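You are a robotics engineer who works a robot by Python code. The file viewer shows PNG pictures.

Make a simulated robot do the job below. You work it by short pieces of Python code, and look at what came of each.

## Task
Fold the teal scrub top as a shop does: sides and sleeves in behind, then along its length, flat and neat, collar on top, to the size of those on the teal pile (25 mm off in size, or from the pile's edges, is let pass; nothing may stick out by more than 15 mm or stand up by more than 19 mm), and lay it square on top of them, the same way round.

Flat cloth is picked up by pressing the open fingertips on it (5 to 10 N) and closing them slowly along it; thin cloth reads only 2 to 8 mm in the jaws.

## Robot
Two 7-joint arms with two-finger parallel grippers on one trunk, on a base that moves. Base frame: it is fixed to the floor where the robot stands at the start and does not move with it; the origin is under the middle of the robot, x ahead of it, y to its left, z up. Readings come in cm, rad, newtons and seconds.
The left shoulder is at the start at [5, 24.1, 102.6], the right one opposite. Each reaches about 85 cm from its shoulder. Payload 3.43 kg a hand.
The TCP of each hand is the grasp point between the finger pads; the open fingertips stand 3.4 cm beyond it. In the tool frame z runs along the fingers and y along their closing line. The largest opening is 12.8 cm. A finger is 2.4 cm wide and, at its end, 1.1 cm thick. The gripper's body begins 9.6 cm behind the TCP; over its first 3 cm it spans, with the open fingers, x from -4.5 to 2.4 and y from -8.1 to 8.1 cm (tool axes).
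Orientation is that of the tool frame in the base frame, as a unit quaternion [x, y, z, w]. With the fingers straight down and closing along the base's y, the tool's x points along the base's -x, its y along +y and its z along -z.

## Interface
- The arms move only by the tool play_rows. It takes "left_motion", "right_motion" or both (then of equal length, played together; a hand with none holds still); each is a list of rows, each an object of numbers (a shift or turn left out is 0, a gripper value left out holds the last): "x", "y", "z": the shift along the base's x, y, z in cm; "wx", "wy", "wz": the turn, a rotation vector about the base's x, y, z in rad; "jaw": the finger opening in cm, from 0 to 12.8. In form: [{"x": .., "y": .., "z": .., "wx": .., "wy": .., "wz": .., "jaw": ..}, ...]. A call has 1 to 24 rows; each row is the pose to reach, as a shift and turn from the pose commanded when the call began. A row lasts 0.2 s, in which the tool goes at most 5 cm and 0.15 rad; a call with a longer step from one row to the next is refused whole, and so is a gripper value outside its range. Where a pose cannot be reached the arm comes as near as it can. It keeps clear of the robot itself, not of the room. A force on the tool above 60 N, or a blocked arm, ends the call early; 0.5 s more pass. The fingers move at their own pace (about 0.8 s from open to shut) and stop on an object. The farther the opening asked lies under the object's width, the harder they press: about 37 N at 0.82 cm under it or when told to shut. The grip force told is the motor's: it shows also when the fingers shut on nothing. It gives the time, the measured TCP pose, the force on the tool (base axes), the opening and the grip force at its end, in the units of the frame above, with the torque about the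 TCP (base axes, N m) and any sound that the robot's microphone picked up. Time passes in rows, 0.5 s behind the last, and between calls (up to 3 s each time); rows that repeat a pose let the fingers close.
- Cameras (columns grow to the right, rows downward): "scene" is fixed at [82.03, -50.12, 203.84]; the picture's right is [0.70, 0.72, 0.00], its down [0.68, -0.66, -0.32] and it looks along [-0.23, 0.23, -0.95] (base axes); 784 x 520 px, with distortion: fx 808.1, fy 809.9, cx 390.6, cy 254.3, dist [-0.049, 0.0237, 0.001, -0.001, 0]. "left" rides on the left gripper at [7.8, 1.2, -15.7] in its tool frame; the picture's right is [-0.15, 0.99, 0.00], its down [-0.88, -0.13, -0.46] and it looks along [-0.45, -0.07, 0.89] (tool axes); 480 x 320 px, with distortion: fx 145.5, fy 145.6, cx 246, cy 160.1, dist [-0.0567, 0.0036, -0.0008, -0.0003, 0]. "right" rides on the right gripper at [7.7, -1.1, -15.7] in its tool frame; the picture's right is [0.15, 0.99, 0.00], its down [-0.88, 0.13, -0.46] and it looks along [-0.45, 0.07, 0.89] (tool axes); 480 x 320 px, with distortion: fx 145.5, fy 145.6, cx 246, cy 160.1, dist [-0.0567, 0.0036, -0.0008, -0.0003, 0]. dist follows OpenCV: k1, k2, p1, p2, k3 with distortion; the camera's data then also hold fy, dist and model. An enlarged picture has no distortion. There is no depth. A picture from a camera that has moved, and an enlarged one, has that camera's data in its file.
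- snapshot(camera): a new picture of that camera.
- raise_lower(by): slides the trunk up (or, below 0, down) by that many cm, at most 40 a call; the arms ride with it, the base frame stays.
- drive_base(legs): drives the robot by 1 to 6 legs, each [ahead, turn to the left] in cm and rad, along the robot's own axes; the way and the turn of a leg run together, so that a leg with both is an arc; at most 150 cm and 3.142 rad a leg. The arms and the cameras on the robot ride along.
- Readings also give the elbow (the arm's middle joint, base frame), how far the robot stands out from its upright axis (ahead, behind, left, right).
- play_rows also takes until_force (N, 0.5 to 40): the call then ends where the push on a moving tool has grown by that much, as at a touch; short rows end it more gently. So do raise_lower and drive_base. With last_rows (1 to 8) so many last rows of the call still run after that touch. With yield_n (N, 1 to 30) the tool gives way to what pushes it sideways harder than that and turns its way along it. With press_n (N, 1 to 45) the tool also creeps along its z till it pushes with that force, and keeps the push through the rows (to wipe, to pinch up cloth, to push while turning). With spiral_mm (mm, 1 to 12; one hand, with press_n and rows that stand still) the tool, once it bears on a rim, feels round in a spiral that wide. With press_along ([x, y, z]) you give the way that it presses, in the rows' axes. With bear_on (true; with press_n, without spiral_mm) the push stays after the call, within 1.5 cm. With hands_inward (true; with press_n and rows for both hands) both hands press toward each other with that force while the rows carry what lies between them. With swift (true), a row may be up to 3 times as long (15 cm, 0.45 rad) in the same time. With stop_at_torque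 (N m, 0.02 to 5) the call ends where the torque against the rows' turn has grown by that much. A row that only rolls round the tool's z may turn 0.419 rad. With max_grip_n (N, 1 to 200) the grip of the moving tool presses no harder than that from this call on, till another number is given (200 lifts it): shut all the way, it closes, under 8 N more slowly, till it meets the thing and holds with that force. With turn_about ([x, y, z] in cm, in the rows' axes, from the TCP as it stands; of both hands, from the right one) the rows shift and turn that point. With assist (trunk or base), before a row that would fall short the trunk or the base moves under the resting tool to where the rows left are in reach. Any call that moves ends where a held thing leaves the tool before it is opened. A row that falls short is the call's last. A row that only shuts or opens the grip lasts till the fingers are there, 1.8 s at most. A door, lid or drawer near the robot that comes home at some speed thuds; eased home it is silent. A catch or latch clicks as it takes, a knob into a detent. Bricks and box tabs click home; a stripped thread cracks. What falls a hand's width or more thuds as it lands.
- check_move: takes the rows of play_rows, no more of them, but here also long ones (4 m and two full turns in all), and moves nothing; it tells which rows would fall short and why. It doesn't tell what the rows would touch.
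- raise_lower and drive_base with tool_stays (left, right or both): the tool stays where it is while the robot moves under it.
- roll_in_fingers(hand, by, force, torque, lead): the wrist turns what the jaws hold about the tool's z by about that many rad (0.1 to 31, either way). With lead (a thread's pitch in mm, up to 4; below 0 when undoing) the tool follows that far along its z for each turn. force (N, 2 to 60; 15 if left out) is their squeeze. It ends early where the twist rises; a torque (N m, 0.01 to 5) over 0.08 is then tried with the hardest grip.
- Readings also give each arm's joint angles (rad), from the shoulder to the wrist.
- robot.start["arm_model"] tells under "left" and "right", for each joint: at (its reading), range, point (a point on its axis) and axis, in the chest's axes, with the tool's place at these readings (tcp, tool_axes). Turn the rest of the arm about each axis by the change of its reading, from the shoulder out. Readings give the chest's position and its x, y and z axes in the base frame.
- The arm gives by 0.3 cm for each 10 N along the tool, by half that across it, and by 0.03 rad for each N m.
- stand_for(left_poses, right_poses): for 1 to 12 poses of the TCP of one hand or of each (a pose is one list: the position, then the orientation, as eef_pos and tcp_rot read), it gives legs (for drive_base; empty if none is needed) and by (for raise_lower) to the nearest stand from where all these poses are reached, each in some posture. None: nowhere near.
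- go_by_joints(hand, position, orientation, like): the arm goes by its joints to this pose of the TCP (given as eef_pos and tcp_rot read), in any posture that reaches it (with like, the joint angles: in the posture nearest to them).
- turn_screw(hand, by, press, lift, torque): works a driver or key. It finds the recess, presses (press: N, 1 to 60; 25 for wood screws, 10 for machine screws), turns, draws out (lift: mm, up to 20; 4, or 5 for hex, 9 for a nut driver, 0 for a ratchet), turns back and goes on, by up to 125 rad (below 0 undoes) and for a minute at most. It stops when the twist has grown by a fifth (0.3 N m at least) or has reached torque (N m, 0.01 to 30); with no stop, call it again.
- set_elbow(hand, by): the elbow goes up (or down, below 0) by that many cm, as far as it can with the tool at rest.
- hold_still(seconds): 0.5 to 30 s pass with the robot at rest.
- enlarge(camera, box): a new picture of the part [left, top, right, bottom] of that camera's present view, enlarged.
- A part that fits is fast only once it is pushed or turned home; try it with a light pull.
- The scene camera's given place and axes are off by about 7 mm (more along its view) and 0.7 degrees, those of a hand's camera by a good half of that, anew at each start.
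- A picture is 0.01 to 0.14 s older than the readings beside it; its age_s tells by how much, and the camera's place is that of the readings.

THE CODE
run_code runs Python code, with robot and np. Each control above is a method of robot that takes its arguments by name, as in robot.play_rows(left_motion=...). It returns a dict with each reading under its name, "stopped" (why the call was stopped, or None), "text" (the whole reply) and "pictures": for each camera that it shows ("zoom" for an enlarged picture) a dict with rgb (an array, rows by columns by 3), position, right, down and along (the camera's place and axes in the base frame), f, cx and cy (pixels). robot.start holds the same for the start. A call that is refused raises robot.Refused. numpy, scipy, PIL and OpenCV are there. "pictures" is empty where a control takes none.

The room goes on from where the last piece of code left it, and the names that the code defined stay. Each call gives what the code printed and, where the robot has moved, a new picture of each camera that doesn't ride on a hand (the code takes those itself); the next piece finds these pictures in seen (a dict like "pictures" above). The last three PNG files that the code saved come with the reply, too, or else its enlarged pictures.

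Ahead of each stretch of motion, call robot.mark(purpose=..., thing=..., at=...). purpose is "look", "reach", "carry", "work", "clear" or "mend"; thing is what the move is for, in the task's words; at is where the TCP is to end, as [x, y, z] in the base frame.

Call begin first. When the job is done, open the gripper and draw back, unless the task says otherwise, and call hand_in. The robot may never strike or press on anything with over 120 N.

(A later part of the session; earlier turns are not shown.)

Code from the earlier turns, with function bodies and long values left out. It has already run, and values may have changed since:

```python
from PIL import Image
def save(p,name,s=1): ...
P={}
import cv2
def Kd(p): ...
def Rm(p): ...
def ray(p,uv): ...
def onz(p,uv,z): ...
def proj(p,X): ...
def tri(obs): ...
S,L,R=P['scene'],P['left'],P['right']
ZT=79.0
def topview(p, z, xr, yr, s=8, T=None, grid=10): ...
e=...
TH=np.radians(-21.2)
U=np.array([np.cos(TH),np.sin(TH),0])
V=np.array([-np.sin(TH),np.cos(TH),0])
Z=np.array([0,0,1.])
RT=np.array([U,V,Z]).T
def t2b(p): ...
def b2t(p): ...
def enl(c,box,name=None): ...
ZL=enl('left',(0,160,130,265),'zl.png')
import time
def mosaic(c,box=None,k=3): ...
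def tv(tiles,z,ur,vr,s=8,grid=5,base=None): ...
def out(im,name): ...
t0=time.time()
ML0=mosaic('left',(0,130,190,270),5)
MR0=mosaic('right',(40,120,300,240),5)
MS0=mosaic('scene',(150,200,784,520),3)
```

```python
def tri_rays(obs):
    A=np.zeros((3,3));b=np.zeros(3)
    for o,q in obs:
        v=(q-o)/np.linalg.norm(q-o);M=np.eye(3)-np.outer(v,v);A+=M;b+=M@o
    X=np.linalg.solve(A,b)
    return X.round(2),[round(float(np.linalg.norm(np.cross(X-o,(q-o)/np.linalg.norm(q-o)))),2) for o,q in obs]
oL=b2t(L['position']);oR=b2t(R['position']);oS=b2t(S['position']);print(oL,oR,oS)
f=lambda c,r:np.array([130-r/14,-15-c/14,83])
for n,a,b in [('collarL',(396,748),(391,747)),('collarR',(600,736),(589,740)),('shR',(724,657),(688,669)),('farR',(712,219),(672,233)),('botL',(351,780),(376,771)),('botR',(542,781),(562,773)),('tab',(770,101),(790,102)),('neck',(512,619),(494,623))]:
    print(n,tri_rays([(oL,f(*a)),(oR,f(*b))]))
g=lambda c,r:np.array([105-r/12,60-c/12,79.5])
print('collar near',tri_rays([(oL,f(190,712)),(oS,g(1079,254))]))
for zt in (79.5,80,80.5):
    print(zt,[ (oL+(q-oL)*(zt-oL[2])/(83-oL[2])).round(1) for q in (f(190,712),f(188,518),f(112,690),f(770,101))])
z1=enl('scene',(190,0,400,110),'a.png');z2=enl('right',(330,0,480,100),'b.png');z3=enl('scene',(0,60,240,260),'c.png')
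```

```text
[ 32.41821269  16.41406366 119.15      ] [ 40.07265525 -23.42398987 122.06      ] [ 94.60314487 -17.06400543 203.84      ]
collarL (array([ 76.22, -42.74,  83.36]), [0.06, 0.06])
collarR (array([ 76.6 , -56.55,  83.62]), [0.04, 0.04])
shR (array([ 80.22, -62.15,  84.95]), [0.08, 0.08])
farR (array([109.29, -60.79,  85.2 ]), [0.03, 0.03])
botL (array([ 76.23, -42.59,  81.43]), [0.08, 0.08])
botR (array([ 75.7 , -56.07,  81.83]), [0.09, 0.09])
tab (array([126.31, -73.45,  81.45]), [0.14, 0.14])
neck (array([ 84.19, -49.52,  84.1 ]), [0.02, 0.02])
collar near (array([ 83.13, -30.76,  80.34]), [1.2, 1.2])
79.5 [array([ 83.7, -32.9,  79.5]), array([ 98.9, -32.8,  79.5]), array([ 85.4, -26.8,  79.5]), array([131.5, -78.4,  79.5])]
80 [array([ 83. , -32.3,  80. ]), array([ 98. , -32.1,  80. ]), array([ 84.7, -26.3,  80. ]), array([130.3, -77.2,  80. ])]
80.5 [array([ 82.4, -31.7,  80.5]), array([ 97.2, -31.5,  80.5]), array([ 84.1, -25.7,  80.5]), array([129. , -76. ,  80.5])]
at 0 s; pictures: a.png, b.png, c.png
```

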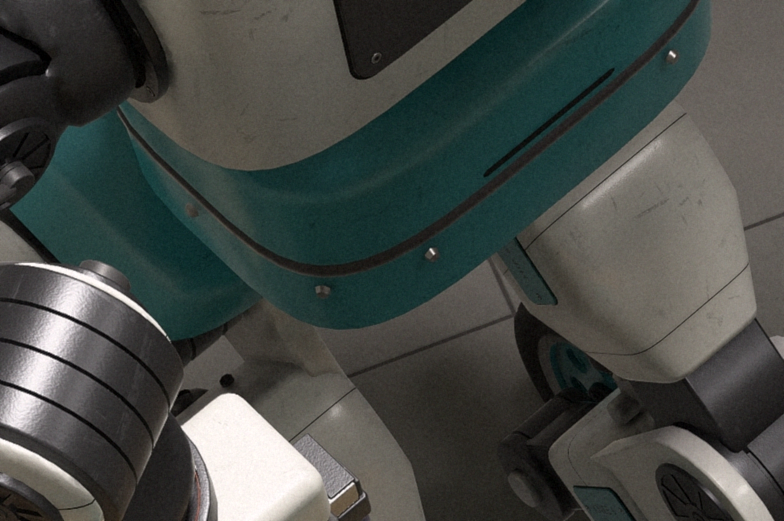

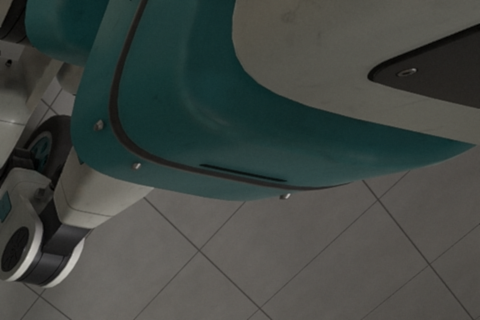

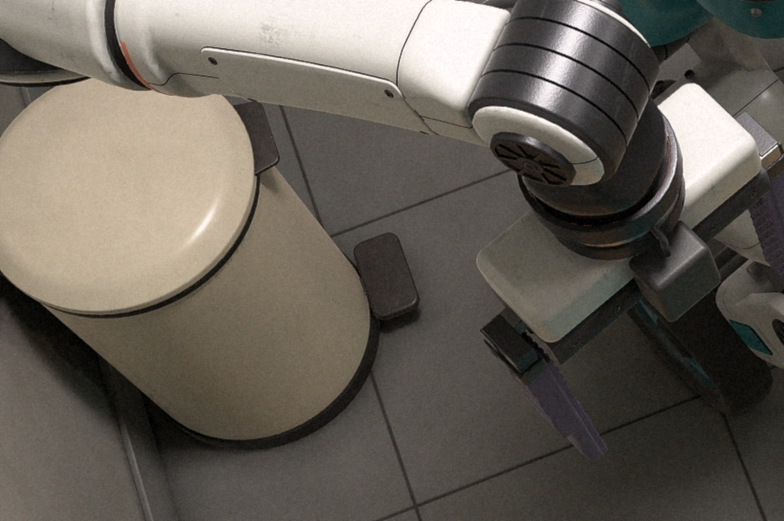

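```python
for a,b in [((432,254),(137,166)),((671,57),(286,196)),((322,290),(99,125))]: print(tri([(z1,a),(z2,b)]))
print('knees',tri([(S,(398,112)),(L,(775/3,85/3)),(R,(1040/3,220/3))]),tri([(S,(310,182)),(L,(600/3,115/3)),(R,(895/3,200/3))]))
print('knee front',b2t(onz(L,[(775/3,137/3),(610/3,167/3)],48)),onz(L,[(775/3,137/3),(610/3,167/3)],48))
print('bin',b2t(onz(z3,[(250,445),(378,330),(400,320),(390,235)],0)).round(1),b2t(onz(z3,[(120,310),(255,180),(100,80)],45)).round(1))
print('wall foot',b2t(onz(S,[(45,230),(80,358)],0)).round(1), 'wheel',onz(R,[(838/3,140/3),(860/3,20/3)],12).round(1))
from scipy.spatial.transform import Rotation as Rot
AM=robot.start['arm_model']
def fk(h,q,full=False):
    m=AM[h];Rc=np.eye(3);tc=np.zeros(3);pts=[];axs=[]
    for i in range(7):
        a=np.array(m['axis'][i]);a=a/np.linalg.norm(a);p=np.array(m['point'][i])
        pts.append(Rc@p+tc);axs.append(Rc@a)
        th=q[i]-m['at'][i];K=np.array([[0,-a[2],a[1]],[a[2],0,-a[0]],[-a[1],a[0],0]])
        Ri=np.eye(3)+np.sin(th)*K+(1-np.cos(th))*K@K
        tc=Rc@(p-Ri@p)+tc;Rc=Rc@Ri
    P_=Rc@np.array(m['tcp'])+tc;R_=Rc@np.array(m['tool_axes']).T
    return (P_,R_,np.array(pts),np.array(axs)) if full else (P_,R_)
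def ik(h,p,Rg,q0,it=80):
    q=np.array(q0,float);lo,hi=np.array(AM[h]['range']).T
    for k in range(it):
        P_,R_,pts,axs=fk(h,q,True)
        e=np.r_[(p-P_)/25,Rot.from_matrix(Rg@R_.T).as_rotvec()]
        if np.linalg.norm(e)<1e-3: break
        J=np.vstack([np.cross(axs,P_-pts).T/25,axs.T])
        m=np.minimum(q-lo,hi-q);W=np.clip(m/0.3,0.02,1)
        g=J.T@e; W=np.where(((q-lo<0.3)&(g>0))|((hi-q<0.3)&(g<0)),1,W)
        dq=W*(J.T@np.linalg.solve((J*W)@J.T+2e-3*np.eye(6),e))
        dq*=min(1,0.3/np.abs(dq).max());q=np.clip(q+dq,lo+0.03,hi-0.03)
    P_,R_,pts,axs=fk(h,q,True)
    return q,np.linalg.norm(p-P_),np.linalg.norm(Rot.from_matrix(Rg@R_.T).as_rotvec()),pts
print(fk('left',np.zeros(7),True)[2].round(1),fk('left',np.zeros(7)))
print(fk('right',np.zeros(7),True)[2].round(1),fk('right',np.zeros(7)))
```

```text
(array([12.7714848 , -4.2109515 , 77.97592137]), [array([-0.3, -1.6]), array([-0.9,  0.7])])
(array([13.27184503, 11.37625402, 79.21561113]), [array([-1.1, -2.9]), array([-2.1,  1.5])])
(array([ 9.91471311, -9.01476788, 76.78720276]), [array([-0.1, -0.9]), array([-0.4,  0.4])])
knees (array([15.19883023, 13.59580923, 38.58837609]), [array([-11.5,  -4.1]), array([3.2, 4.1]), array([-0.7,  1.8])]) (array([ 16.17797392, -12.8053116 ,  41.92874483]), [array([-7. , -4.2]), array([2.2, 5.4]), array([ 0.7, -0.6])])
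knee front [[16.53505906 17.8396047  48.        ]
 [24.7883816  -3.39639575 48.        ]] [[ 21.8672685   10.65280444  48.        ]
 [ 21.88257801 -12.13062844  48.        ]]
bin [[ -8.7 -64.3   0. ]
 [-16.1 -48.1   0. ]
 [-16.3 -45.6   0. ]
 [-26.4 -43.6   0. ]] [[ -1.8 -60.5  45. ]
 [ -9.1 -46.8  45. ]
 [-23.8 -56.5  45. ]]
wall foot [[-12.9 -73.3   0. ]
 [ 24.9 -74.1   0. ]] wheel [[  3.1 -19.2  12. ]
 [-17.1 -19.5  12. ]]
[[  5.   17.7   0. ]
 [  5.   24.1   0. ]
 [  5.   24.1  -9.3]
 [  7.   24.1 -31. ]
 [  5.   24.1 -40.6]
 [  5.   24.1 -61. ]
 [  5.   24.1 -66.5]] (array([  5.00152571,  24.11205057, -84.59831151]), array([[-1.00000002e+00, -4.77002096e-06, -3.49842916e-05],
       [-4.74979399e-06,  1.00000001e+00, -6.46809087e-06],
       [ 3.49943223e-05, -6.48792390e-06, -1.00000002e+00]]))
[[  5.  -17.7   0. ]
 [  5.  -24.1   0. ]
 [  5.  -24.1  -9.3]
 [  7.  -24.1 -31. ]
 [  5.  -24.1 -40.6]
 [  5.  -24.1 -61. ]
 [  5.  -24.1 -66.5]] (array([  5.00425628, -24.12063684, -84.59170335]), array([[-1.00000271e+00, -1.07391684e-04,  8.48753543e-05],
       [-1.06441676e-04,  1.00000231e+00, -1.17043428e-04],
       [-8.32630404e-05, -1.19452690e-04, -1.00000103e+00]]))
at 0 s; pictures: none, as the robot has not moved
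```

```python
ZT=80.5
R0=np.array([[-1,0,0],[0,1,0],[0,0,-1.]]).T
def ori(tilt=0,side=0,yaw=0):
    """table frame. tilt>0: fingers lean to +u; side>0: fingers lean to +v; yaw about z (applied last)"""
    return (Rot.from_euler('z',yaw,degrees=True)*Rot.from_euler('x',side,degrees=True)*Rot.from_euler('y',-tilt,degrees=True)).as_matrix()@R0
def tip(u,v,z,Rt,jaw=None):
    """pose (table frame) with the fingertips' middle at u,v,z"""
    return (np.array([u,v,z],float)-3.4*Rt[:,2],Rt,jaw)
ST=dict(robot.start)
def upd(r):
    for k,v in r.items():
        if k not in('pictures',): ST[k]=v
    return r
def cur(h):
    return (b2t(ST[h+'_eef_pos']),RT.T@Rot.from_quat(ST[h+'_tcp_rot']).as_matrix(),ST[h+'_grip_width'])
def curtip(h):
    p,Rt,j=cur(h);return p+3.4*Rt[:,2]
def rows_of(h,poses,frm=None):
    p0,Rq,_=frm or cur(h);rows=[]
    for p,Rt,j in poses:
        d=t2b(p-p0);w=t2b(Rot.from_matrix(Rt@Rq.T).as_rotvec())
        row=dict(x=d[0],y=d[1],z=d[2],wx=w[0],wy=w[1],wz=w[2]);row={k:round(float(x),4) for k,x in row.items()}
        if j is not None: row['jaw']=round(float(np.clip(j,0,12.8)),2)
        rows.append(row)
    return rows
def lerp(a,b,s):
    w=Rot.from_matrix(b[1]@a[1].T).as_rotvec();Rt=Rot.from_rotvec(w*s).as_matrix()@a[1]
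    ta=a[0]+3.4*a[1][:,2];tb=b[0]+3.4*b[1][:,2]
    j=None if b[2] is None else (b[2] if a[2] is None else a[2]+(b[2]-a[2])*s)
    return (ta+(tb-ta)*s-3.4*Rt[:,2],Rt,j)
def ease(n,a=0.25):
    t=(np.arange(200*n)+.5)/(200*n);v=np.clip(np.minimum(t,1-t)/a,0.15,1);c=np.cumsum(v);return c[199::200]/c[-1]
def line(a,b,n): return [lerp(a,b,s) for s in ease(n)]
def base_t():
    x,y,hd=ST['robot x, y, heading'];q=b2t([x,y,0]);return np.array([q[0],q[1],np.degrees(hd-TH)])
def show(r=None):
    if r is not None: print('stopped:',r.get('stopped'))
    for h in('left','right'):
        print(h,'tip',curtip(h).round(2),'dir',cur(h)[1][:,2].round(2),'jaw',ST[h+'_grip_width'],'grip',ST[h+'_finger_force'],'F',b2t(ST[h+'_force']).round(1),'elb',b2t(ST[h+'_elbow']).round(0),'q',np.round(ST[h+'_joint angles'],2))
    print('base',base_t().round(2),'chest z',ST['chest position'][2],'t',ST['clock'])
def play(Lp=None,Rp=None,**k):
    a={}
    if Lp is not None:a['left_motion']=rows_of('left',Lp)
    if Rp is not None:a['right_motion']=rows_of('right',Rp)
    return upd(robot.play_rows(**a,**k))
def as_if(pose,base):
    """pose wanted with the base at (u,v,heading,dz) -> same pose relative to the base where it is now"""
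    b=base_t();Ra=Rot.from_euler('z',b[2]-base[2],degrees=True).as_matrix()
    return (Ra@(pose[0]-np.array([base[0],base[1],base[3] if len(base)>3 else 0]))+np.array([b[0],b[1],0]),Ra@pose[1],pose[2])
def check(Lp=None,Rp=None):
    a={}
    if Lp is not None:a['left_motion']=rows_of('left',Lp)
    if Rp is not None:a['right_motion']=rows_of('right',Rp)
    r=robot.check_move(**a);print(r['text']);return r
B0=(0,0,0,0);B1=(34,0,0,0)
seq=[(B0,(68.3,37.5,ZT+8,40),(56,-11,ZT+8,40)),(B0,(68.3,37.5,ZT,40),(56,-11,ZT,40)),(B0,(45.5,37.5,ZT+3,30),(33,-11,ZT+4,30)),
(B0,(49,37.5,ZT+8,15),(41,-11,ZT+16,15)),(B0,(58,37.5,ZT+9,-5),(62,-11,ZT+19,-5)),
((17,0,0,0),(58,37.5,ZT+9,-5),(62,-11,ZT+19,-5)),(B1,(58,37.5,ZT+9,-5),(62,-11,ZT+19,-5)),(B1,(65,37.5,ZT+2,-35),(77,-11,ZT+2,-30)),
(B1,(80,37.5,ZT+10,0),(90,-11,ZT+10,10)),(B1,(90,37.5,ZT,5),(102,-11,ZT,20)),(B1,(80,37.5,ZT+10,25),(80,-11,ZT+22,35)),(B1,(70,37.5,ZT+2,45),(58,-11,ZT+2,45))]
r=check([as_if(tip(*l[:3],ori(l[3])),b) for b,l,r_ in seq],[as_if(tip(*r_[:3],ori(r_[3])),b) for b,l,r_ in seq])
print({k:v for k,v in r.items() if k not in('text','pictures')})
```

```text
left hand would fall short: row 7, 12 (row 7: joint 1, 6 at its end (1 is at the shoulder); short by 1.9 cm and 0.0 rad; the last pose is in reach with the trunk moved by 15.0 cm; with assist the robot looks for a place from which the rows are in reach)
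right hand would fall short: row 2, 3, 5, 6, 7, 8, 9, 10, 11, 12 (row 2: joint 1, 2 at its end (1 is at the shoulder); short by 5.0 cm and 0.0 rad; no clear posture reaches the last pose from here; it does with the base -20.0 cm ahead and 0.0 to the left; with assist the robot looks for a place from which the rows are in reach)
{'stopped': None, 'left hand would fall short': 'row 7, 12 (row 7: joint 1, 6 at its end (1 is at the shoulder); short by 1.9 cm and 0.0 rad; the last pose is in reach with the trunk moved by 15.0 cm; with assist the robot looks for a place from which the rows are in reach)', 'right hand would fall short': 'row 2, 3, 5, 6, 7, 8, 9, 10, 11, 12 (row 2: joint 1, 2 at its end (1 is at the shoulder); short by 5.0 cm and 0.0 rad; no clear posture reaches the last pose from here; it does with the base -20.0 cm ahead and 0.0 to the left; with assist the robot looks for a place from which the rows are in reach)'}
at 0 s; pictures: scene
```

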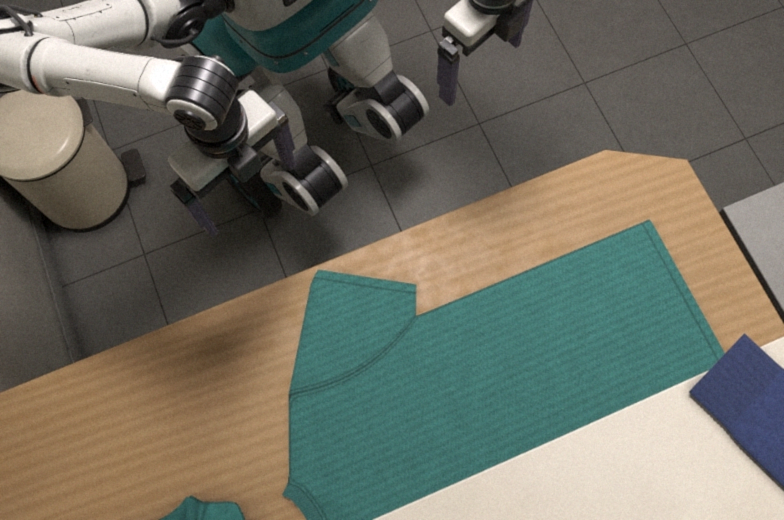

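```python
CH0=102.63
def to_chest(pose,base):
    Ra=Rot.from_euler('z',-base[2],degrees=True).as_matrix()
    return Ra@(pose[0]-np.array([base[0],base[1],CH0+base[3]])),Ra@pose[1]
def from_chest(p,base):
    return Rot.from_euler('z',base[2],degrees=True).as_matrix()@p+np.array([base[0],base[1],CH0+base[3]])
rng=np.random.default_rng(0)
def sols(h,pose,base,n=60):
    p,Rg=to_chest(pose,base);lo,hi=np.array(AM[h]['range']).T;o=[]
    for i in range(n):
        q,ep,er,pts=ik(h,p,Rg,rng.uniform(lo,hi),60)
        if ep<0.15 and er<0.01: o.append((np.minimum(q-lo,hi-q).min(),q,from_chest(pts[3],base)))
    return sorted(o,key=lambda t:-t[0])
def summ(h,pose,base,n=50):
    o=sols(h,pose,base,n);seen_=set();txt=[]
    for m,q,e in o:
        key=(q[1]>1.57,q[5]>0)
        if key in seen_ or q[1]>1.57: continue
        seen_.add(key);txt.append('   m%.2f q%s elb%s'%(m,np.round(q,2),e.round(0)))
    return '\n'.join(txt) or '   none'
dz=14
B0=(0,0,0,dz);B1=(34,0,0,dz)
for n,b,l,r_ in [('pinch',B0,(68.3,37.5,ZT,40),(56,-11,ZT,40)),('drag',B0,(45.5,37.5,ZT+3,25),(33,-11,ZT+4,20)),('apex',B1,(58,37.5,ZT+9,-5),(62,-11,ZT+19,-5)),('lay',B1,(65,37.5,ZT+2,-35),(77,-11,ZT+2,-30)),('far',B1,(90,37.5,ZT,5),(102,-11,ZT,22)),('farlay',B1,(70,37.5,ZT+2,45),(58,-11,ZT+2,20))]:
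    print(n);print(' L');print(summ('left',tip(*l[:3],ori(l[3])),b));print(' R');print(summ('right',tip(*r_[:3],ori(r_[3])),b))
print('chair',b2t(onz(L,[(1205/3,502/3),(1222/3,418/3),(1318/3,365/3)],2)).round(0))
```

```text
pinch
 L
   m1.09 q[ 0.8   0.81 -0.83  1.34  0.79 -0.92  0.42] elb[ 22.  46. 102.]
   m0.25 q[ 0.76  0.79 -0.75  1.34 -2.38  0.95 -2.76] elb[ 22.  45. 101.]
 R
   m0.58 q[ 0.83  0.53 -1.2   1.88  0.31 -1.43  1.19] elb[ 26. -38.  98.]
   m0.32 q[ 1.53  0.5  -2.04  1.88 -2.54  1.14 -1.36] elb[ 33. -37. 115.]
drag
 L
   m0.39 q[ 1.07  1.45 -1.34  2.13 -2.08  1.05 -2.34] elb[ 10.  55. 114.]
   m0.39 q[ 1.3   1.45 -1.59  2.13  1.07 -1.02  0.82] elb[ 10.  55. 115.]
 R
   m0.04 q[ 1.93  0.4  -2.2   2.47  1.07 -1.19  2.16] elb[ 33. -35. 126.]
   m0.04 q[ 2.    0.36 -2.25  2.47 -2.06  1.12 -0.94] elb[ 32. -34. 128.]
apex
 L
   m0.09 q[-0.7   1.33  0.78  2.42 -1.59  1.82 -2.45] elb[ 36.  55. 111.]
   m0.09 q[-0.66  1.32  0.75  2.42  1.55 -1.84  0.69] elb[ 36.  54. 111.]
 R
   m0.27 q[ 1.73  0.62 -1.36  2.24 -1.19  1.71 -1.48] elb[ 65. -41. 121.]
   m0.05 q[ 1.46  0.54 -1.08  2.24  1.86 -1.95  1.75] elb[ 66. -39. 114.]
lay
 L
   m0.35 q[ 1.69  1.03 -2.12  1.61 -1.22  1.66 -2.65] elb[ 56.  50. 118.]
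   m0.33 q[ 1.64  1.05 -2.06  1.61  1.9  -1.68  0.5 ] elb[ 56.  50. 117.]
 R
   m0.34 q[ 1.5   0.27 -1.83  1.09 -1.13  1.66 -2.36] elb[ 69. -31. 114.]
   m0.24 q[ 1.73  0.15 -2.33  1.09  2.46 -1.45  0.61] elb[ 70. -27. 120.]
far
 L
   m0.77 q[ 1.51  0.88 -1.78  1.28  1.57 -1.23  0.41] elb[ 60.  47. 115.]
   m0.27 q[ 1.5   0.89 -1.76  1.28 -1.58  1.24 -2.74] elb[ 60.  47. 115.]
 R
   m0.65 q[ 1.35  0.25 -1.54  0.99 -2.02  1.16 -2.31] elb[ 69. -30. 110.]
   m0.64 q[ 1.27  0.24 -1.37  0.99  0.99 -1.23  0.78] elb[ 68. -30. 108.]
farlay
 L
   m0.03 q[ 1.53 -0.27  2.3   2.48 -0.39 -1.77 -2.42] elb[ 69.  17. 114.]
 R
   none
chair [[ 64. 183.   2.]
 [ 38. 168.   2.]
 [ 16. 188.   2.]]
at 0 s; pictures: none, as the robot has not moved
```

```python
def mark(purpose,thing,p): robot.mark(purpose=purpose,thing=thing,at=[round(float(x),1) for x in t2b(p)])
mark('reach','teal scrub top',(50,-11,ZT+25))
r=upd(robot.raise_lower(by=14));show(r)
r=upd(robot.drive_base(legs=[[0,float(TH-ST['robot x, y, heading'][2])]]));show(r)
print(r['text'])
def quat(Rt): return [float(x) for x in Rot.from_matrix(RT@Rt).as_quat()]
def bcur(): 
    b=base_t();return (b[0],b[1],b[2],ST['chest position'][2]-CH0)
pR=tip(50,-11,ZT+22,ori(40));pL=tip(60,37.5,ZT+22,ori(40))
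print(summ('right',pR,bcur()));print(summ('left',pL,bcur()))
```

```text
stopped: None
left tip [ 40.17  18.11 114.03] dir [ 0.  0. -1.] jaw 12.79 grip 0.2 F [ 1.1  0.3 -0.1] elb [ 17.  37. 136.] q [ 2.26  0.19 -1.76  1.31  2.23 -1.7   1.1 ]
right tip [ 46.92 -19.66 116.91] dir [ 0.  0. -1.] jaw 12.79 grip 0.0 F [-1.3 -0.3 -0.7] elb [ 27. -41. 136.] q [-0.18  2.25  0.6   1.7  -0.84  1.78 -2.66]
base [-0.14 -0.24 21.14] chest z 116.68 t 2.3
stopped: None
left tip [ 44.     2.52 114.05] dir [ 0.  0. -1.] jaw 12.79 grip 0.1 F [ 0.2 -1.5 -0.1] elb [ 29.  28. 136.] q [ 2.26  0.19 -1.76  1.31  2.23 -1.7   1.1 ]
right tip [ 36.64 -35.19 116.94] dir [ 0.  0. -1.] jaw 12.79 grip 0.1 F [-1.4  1.3 -0.8] elb [ 10. -48. 136.] q [-0.17  2.25  0.6   1.7  -0.84  1.78 -2.66]
base [-0.06  0.02  0.34] chest z 116.68 t 3.9
clock: 3.9
left_eef_pos: [41.93, -13.56, 117.45]
left_tcp_rot: [0.183, 0.983, 0.0, 0.0]
left_force: [-0.4, -1.5, -0.1]
left_moment: [0.14, -0.08, 0.06]
left_grip_width: 12.79
left_finger_force: 0.1
left_joint angles: [2.255, 0.19, -1.761, 1.309, 2.229, -1.703, 1.1]
left_elbow: [37.3, 15.6, 135.9]
right_eef_pos: [21.43, -46.06, 120.34]
right_tcp_rot: [0.184, 0.983, 0.0, 0.001]
right_force: [-0.8, 1.7, -0.8]
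right_moment: [-0.36, -0.23, 0.21]
right_grip_width: 12.79
right_finger_force: 0.1
right_joint angles: [-0.173, 2.248, 0.602, 1.705, -0.843, 1.778, -2.655]
right_elbow: [-7.7, -48.0, 136.4]
trunk travel left (down, up): [-33.8, 6.3]
robot x, y, heading: [-0.05, 0.04, -0.364]
stands out: [49.0, 28.0, 35.0, 55.0]
chest position: [0.03, 0.03, 116.68]
chest axes: [[0.9328, -0.3604, -0.0001], [0.3604, 0.9328, -0.0005], [0.0003, 0.0004, 1.0]]
   m0.31 q[ 2.18  0.58 -1.96  2.2   1.24 -1.27  1.69] elb[ 28. -40. 131.]
   m0.31 q[ 1.8   0.65 -1.56  2.2  -2.04  1.57 -1.58] elb[ 30. -41. 122.]
   m0.67 q[ 1.22  1.15 -0.92  1.82  1.12 -1.34  0.58] elb[ 18.  52. 113.]
   m0.54 q[ 1.87  1.21 -1.73  1.82 -1.86  1.09 -2.46] elb[ 17.  53. 120.]
at 4 s; pictures: scene
```

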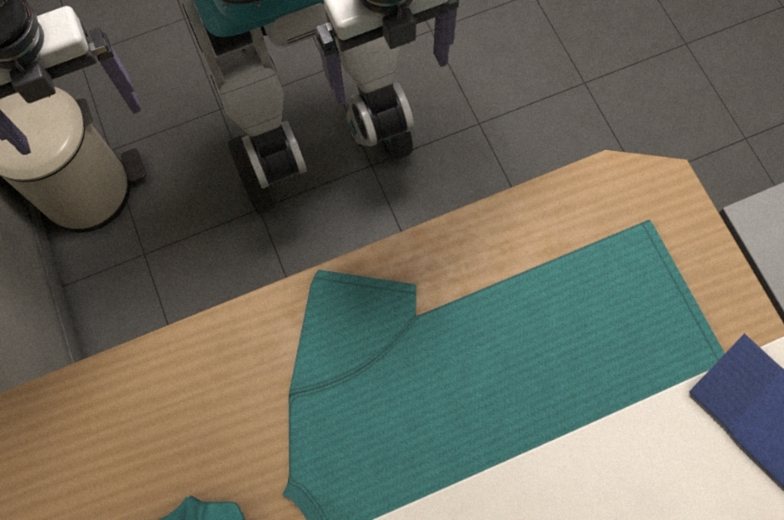

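```python
def snap(c): return robot.snapshot(camera=c)['pictures'][c]
L1=snap('left');R1=snap('right');S1=snap('scene')
ML1=mosaic('left',(0,110,480,260),4);MR1=mosaic('right',(30,110,480,240),4)
pL=tip(60,37.5,ZT+24,ori(40),4.5)
path=line(cur('left'),pL,12)
check(path)
mark('reach','teal scrub top, near hem corner',pL[0])
r=play(path);show(r)
L2=snap('left');save(L2,'a.png',3);save(L1,'b.png',2);save(R1,'c.png',2)
```

```text
every row is in reach
stopped: None
left tip [ 60.05  37.45 104.46] dir [ 0.64  0.   -0.77] jaw 4.41 grip 0.0 F [ 1.  -1.3 -0.8] elb [ 17.  52. 124.] q [ 2.17  1.18 -2.04  1.81  1.38 -1.04  0.69]
right tip [ 36.63 -35.27 116.93] dir [ 0.  0. -1.] jaw 12.79 grip 0.0 F [-1.  -0.7  0.4] elb [ 10. -48. 136.] q [-0.18  2.25  0.6   1.7  -0.84  1.78 -2.66]
base [-0.06  0.02  0.34] chest z 116.68 t 7.0
at 7 s; pictures: scene, a.png, b.png, c.png
```

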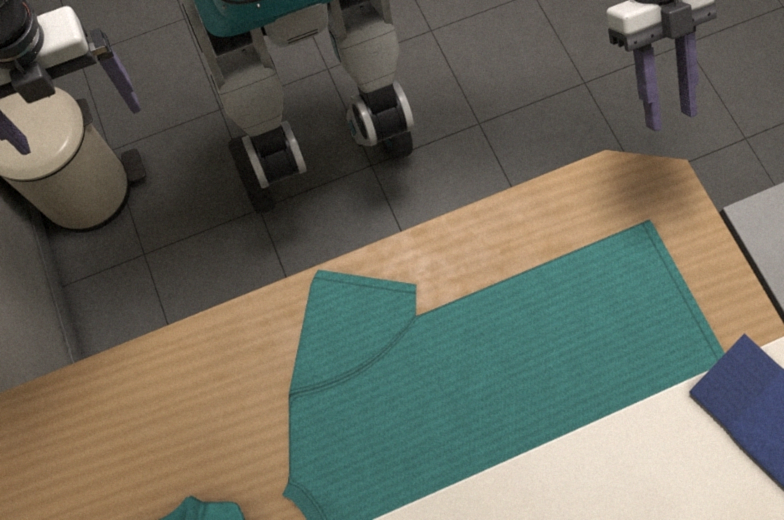

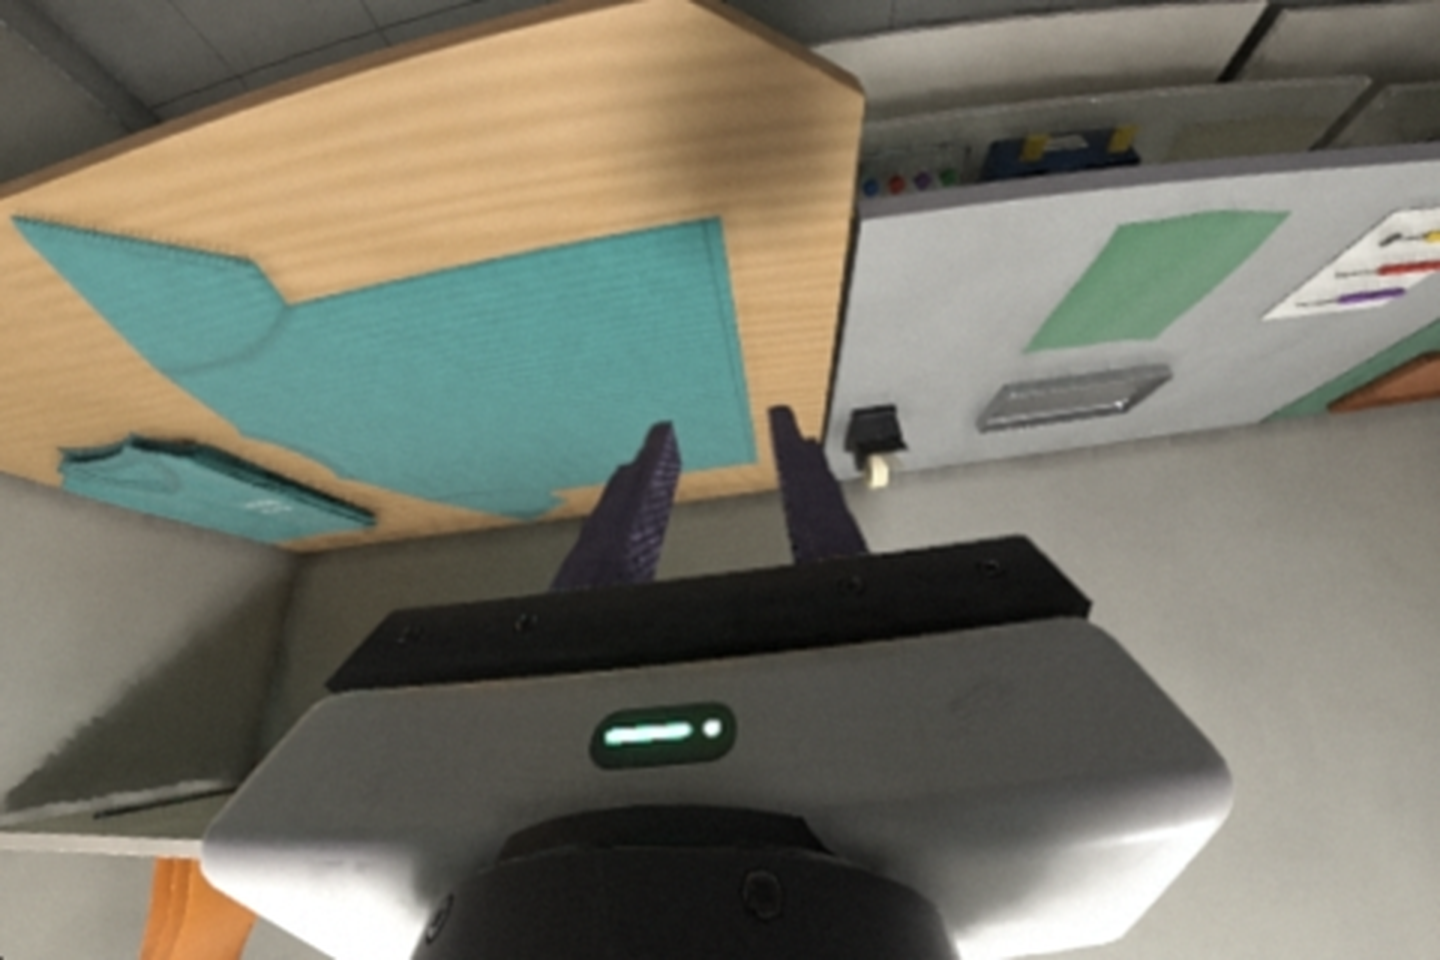

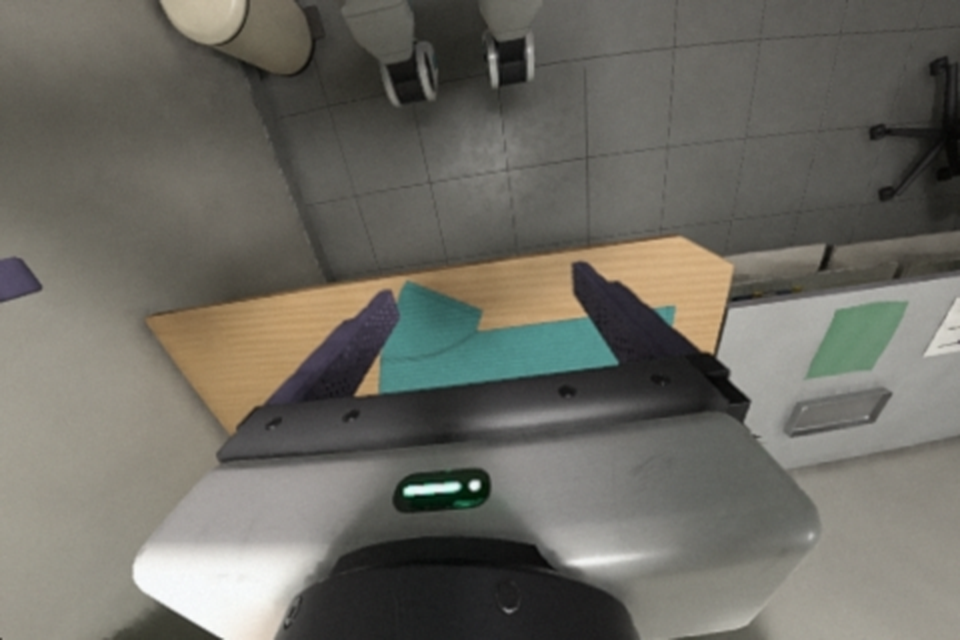

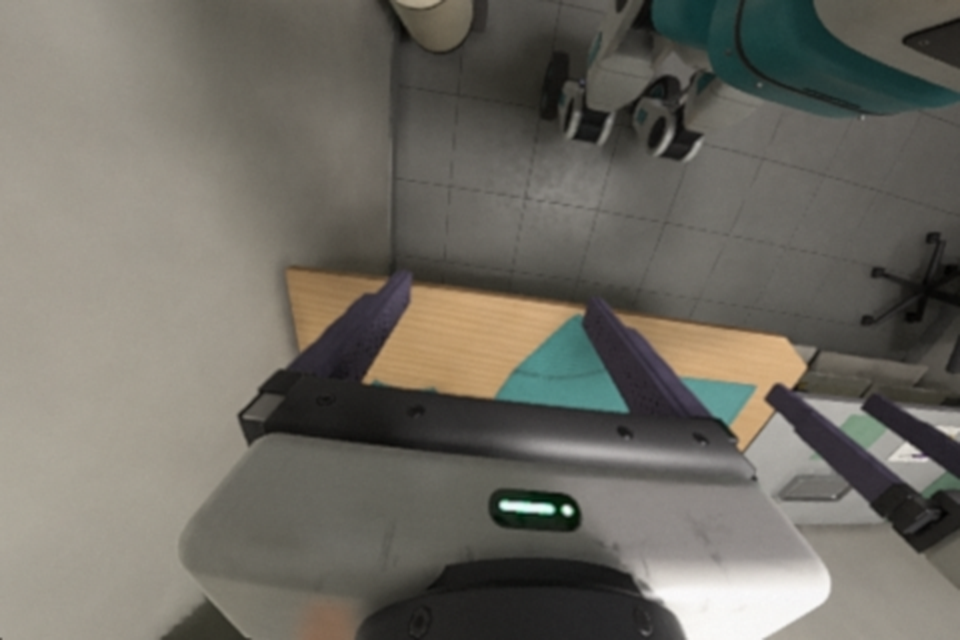

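```python
def onu(p,uv,u):
    v=b2t(ray(p,uv));o=b2t(p['position']);return o+v*((u-o[0])/v[:,0])[:,None]
print('shelf',onu(L2,[(5/3,832/3),(200/3,841/3),(5/3,848/3),(200/3,857/3)],93.5).round(1))
ML2=mosaic('left',(0,0,320,200),4)
zs=enl('left',(0,230,120,320),'a.png')
pR=tip(54,-11,ZT+20,ori(40),4.5)
o=[s for s in sols('right',pR,bcur(),60) if s[1][1]<1.57 and s[1][5]<0]
for s in o[:12]: print(round(s[0],2),s[1].round(2),s[2].round(0))
```

```text
shelf [[ 93.5 -71.1 130.1]
 [ 93.5 -34.9 130. ]
 [ 93.5 -69.8 132. ]
 [ 93.5 -34.3 131.7]]
0.44 [ 1.7   0.63 -1.55  2.08  1.01 -1.52  1.46] [ 31. -41. 120.]
0.44 [ 2.05  0.58 -1.95  2.08  1.16 -1.25  1.61] [ 29. -39. 129.]
0.44 [ 1.84  0.62 -1.71  2.08  1.07 -1.41  1.52] [ 31. -40. 123.]
0.4 [ 1.57  0.62 -1.42  2.08  0.95 -1.6   1.41] [ 32. -40. 117.]
0.38 [ 1.55  0.62 -1.39  2.08  0.94 -1.62  1.39] [ 32. -40. 116.]
0.38 [ 2.27  0.47 -2.19  2.08  1.24 -1.04  1.7 ] [ 28. -37. 134.]
0.26 [ 2.37  0.4  -2.3   2.08  1.28 -0.93  1.74] [ 26. -35. 137.]
0.05 [ 1.06  0.41 -0.85  2.08  0.59 -1.96  1.04] [ 31. -35. 104.]
0.03 [ 1.04  0.39 -0.82  2.08  0.56 -1.98  1.01] [ 31. -34. 103.]
0.03 [ 1.04  0.39 -0.82  2.08  0.56 -1.98  1.01] [ 31. -34. 103.]
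0.03 [ 1.04  0.39 -0.82  2.08  0.56 -1.98  1.01] [ 31. -34. 103.]
0.03 [ 1.04  0.39 -0.82  2.08  0.56 -1.98  1.01] [ 31. -34. 103.]
at 7 s; pictures: a.png
```

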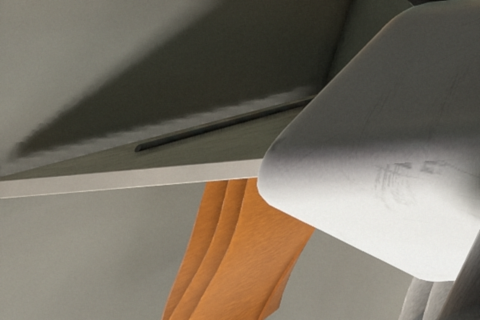

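```python
mark('reach','teal scrub top, near sleeve',pR[0])
try:
    r=upd(robot.go_by_joints(hand='right',position=[float(x) for x in t2b(pR[0])],orientation=quat(pR[1]),like=[1.7,0.63,-1.55,2.08,1.01,-1.52,1.46]));show(r)
    R2=snap('right');save(R2,'a.png',3)
except robot.Refused as e: print('refused',e)
```

```text
stopped: None
left tip [ 60.04  37.43 104.49] dir [ 0.64  0.   -0.77] jaw 4.41 grip 0.0 F [ 1.7 -1.5 -0.8] elb [ 17.  52. 124.] q [ 2.17  1.18 -2.04  1.81  1.38 -1.04  0.69]
right tip [ 53.94 -11.06 100.5 ] dir [ 0.65 -0.   -0.76] jaw 12.79 grip 0.2 F [-1.2 -0.6  0.2] elb [ 31. -40. 119.] q [ 1.64  0.62 -1.49  2.08  0.98 -1.56  1.44]
base [-0.06  0.02  0.34] chest z 116.73 t 12.5
at 13 s; pictures: scene, a.png
```

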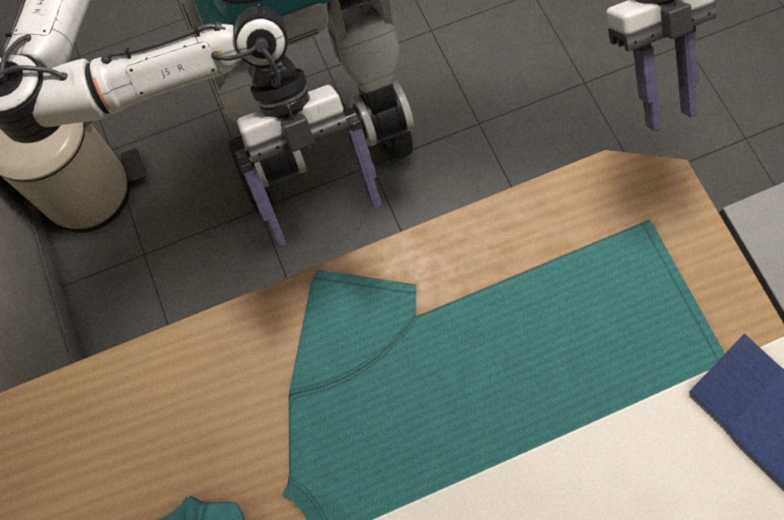

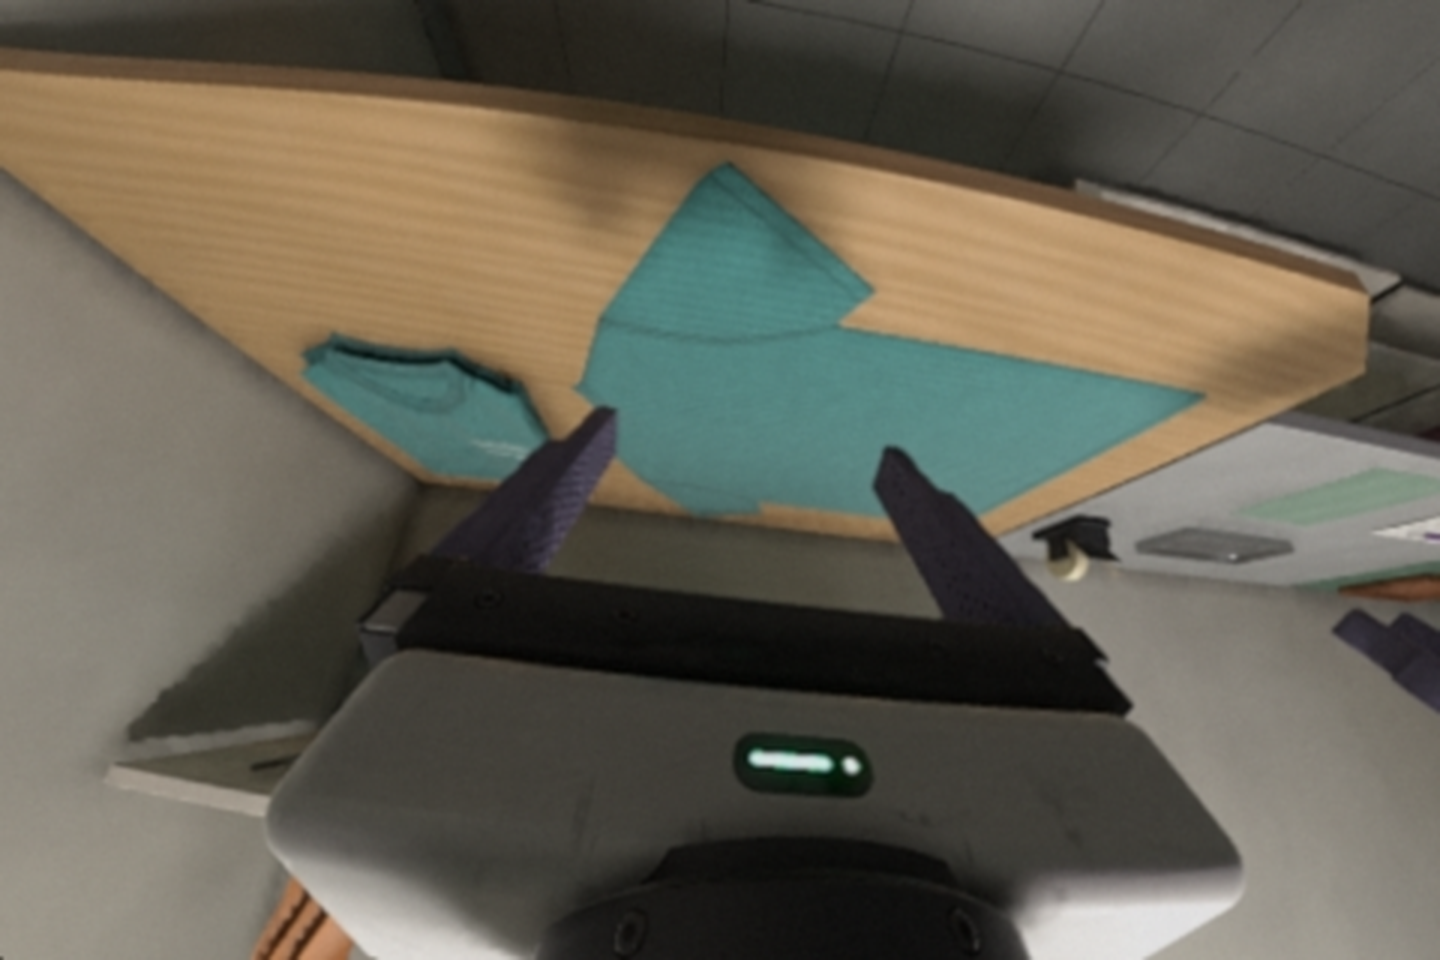

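```python
MR2=mosaic('right',(0,10,480,200),4);S2=snap('scene')
out(tv(ML2,ZT,(45,135),(-80,60),10,base=L2),'a.png');out(tv(MR2,ZT,(45,135),(-80,60),10,base=R2),'b.png');out(tv(ML1,ZT,(45,135),(-80,60),10,base=L1),'c.png')
```

```text
at 13 s; pictures: a.png, b.png, c.png
```

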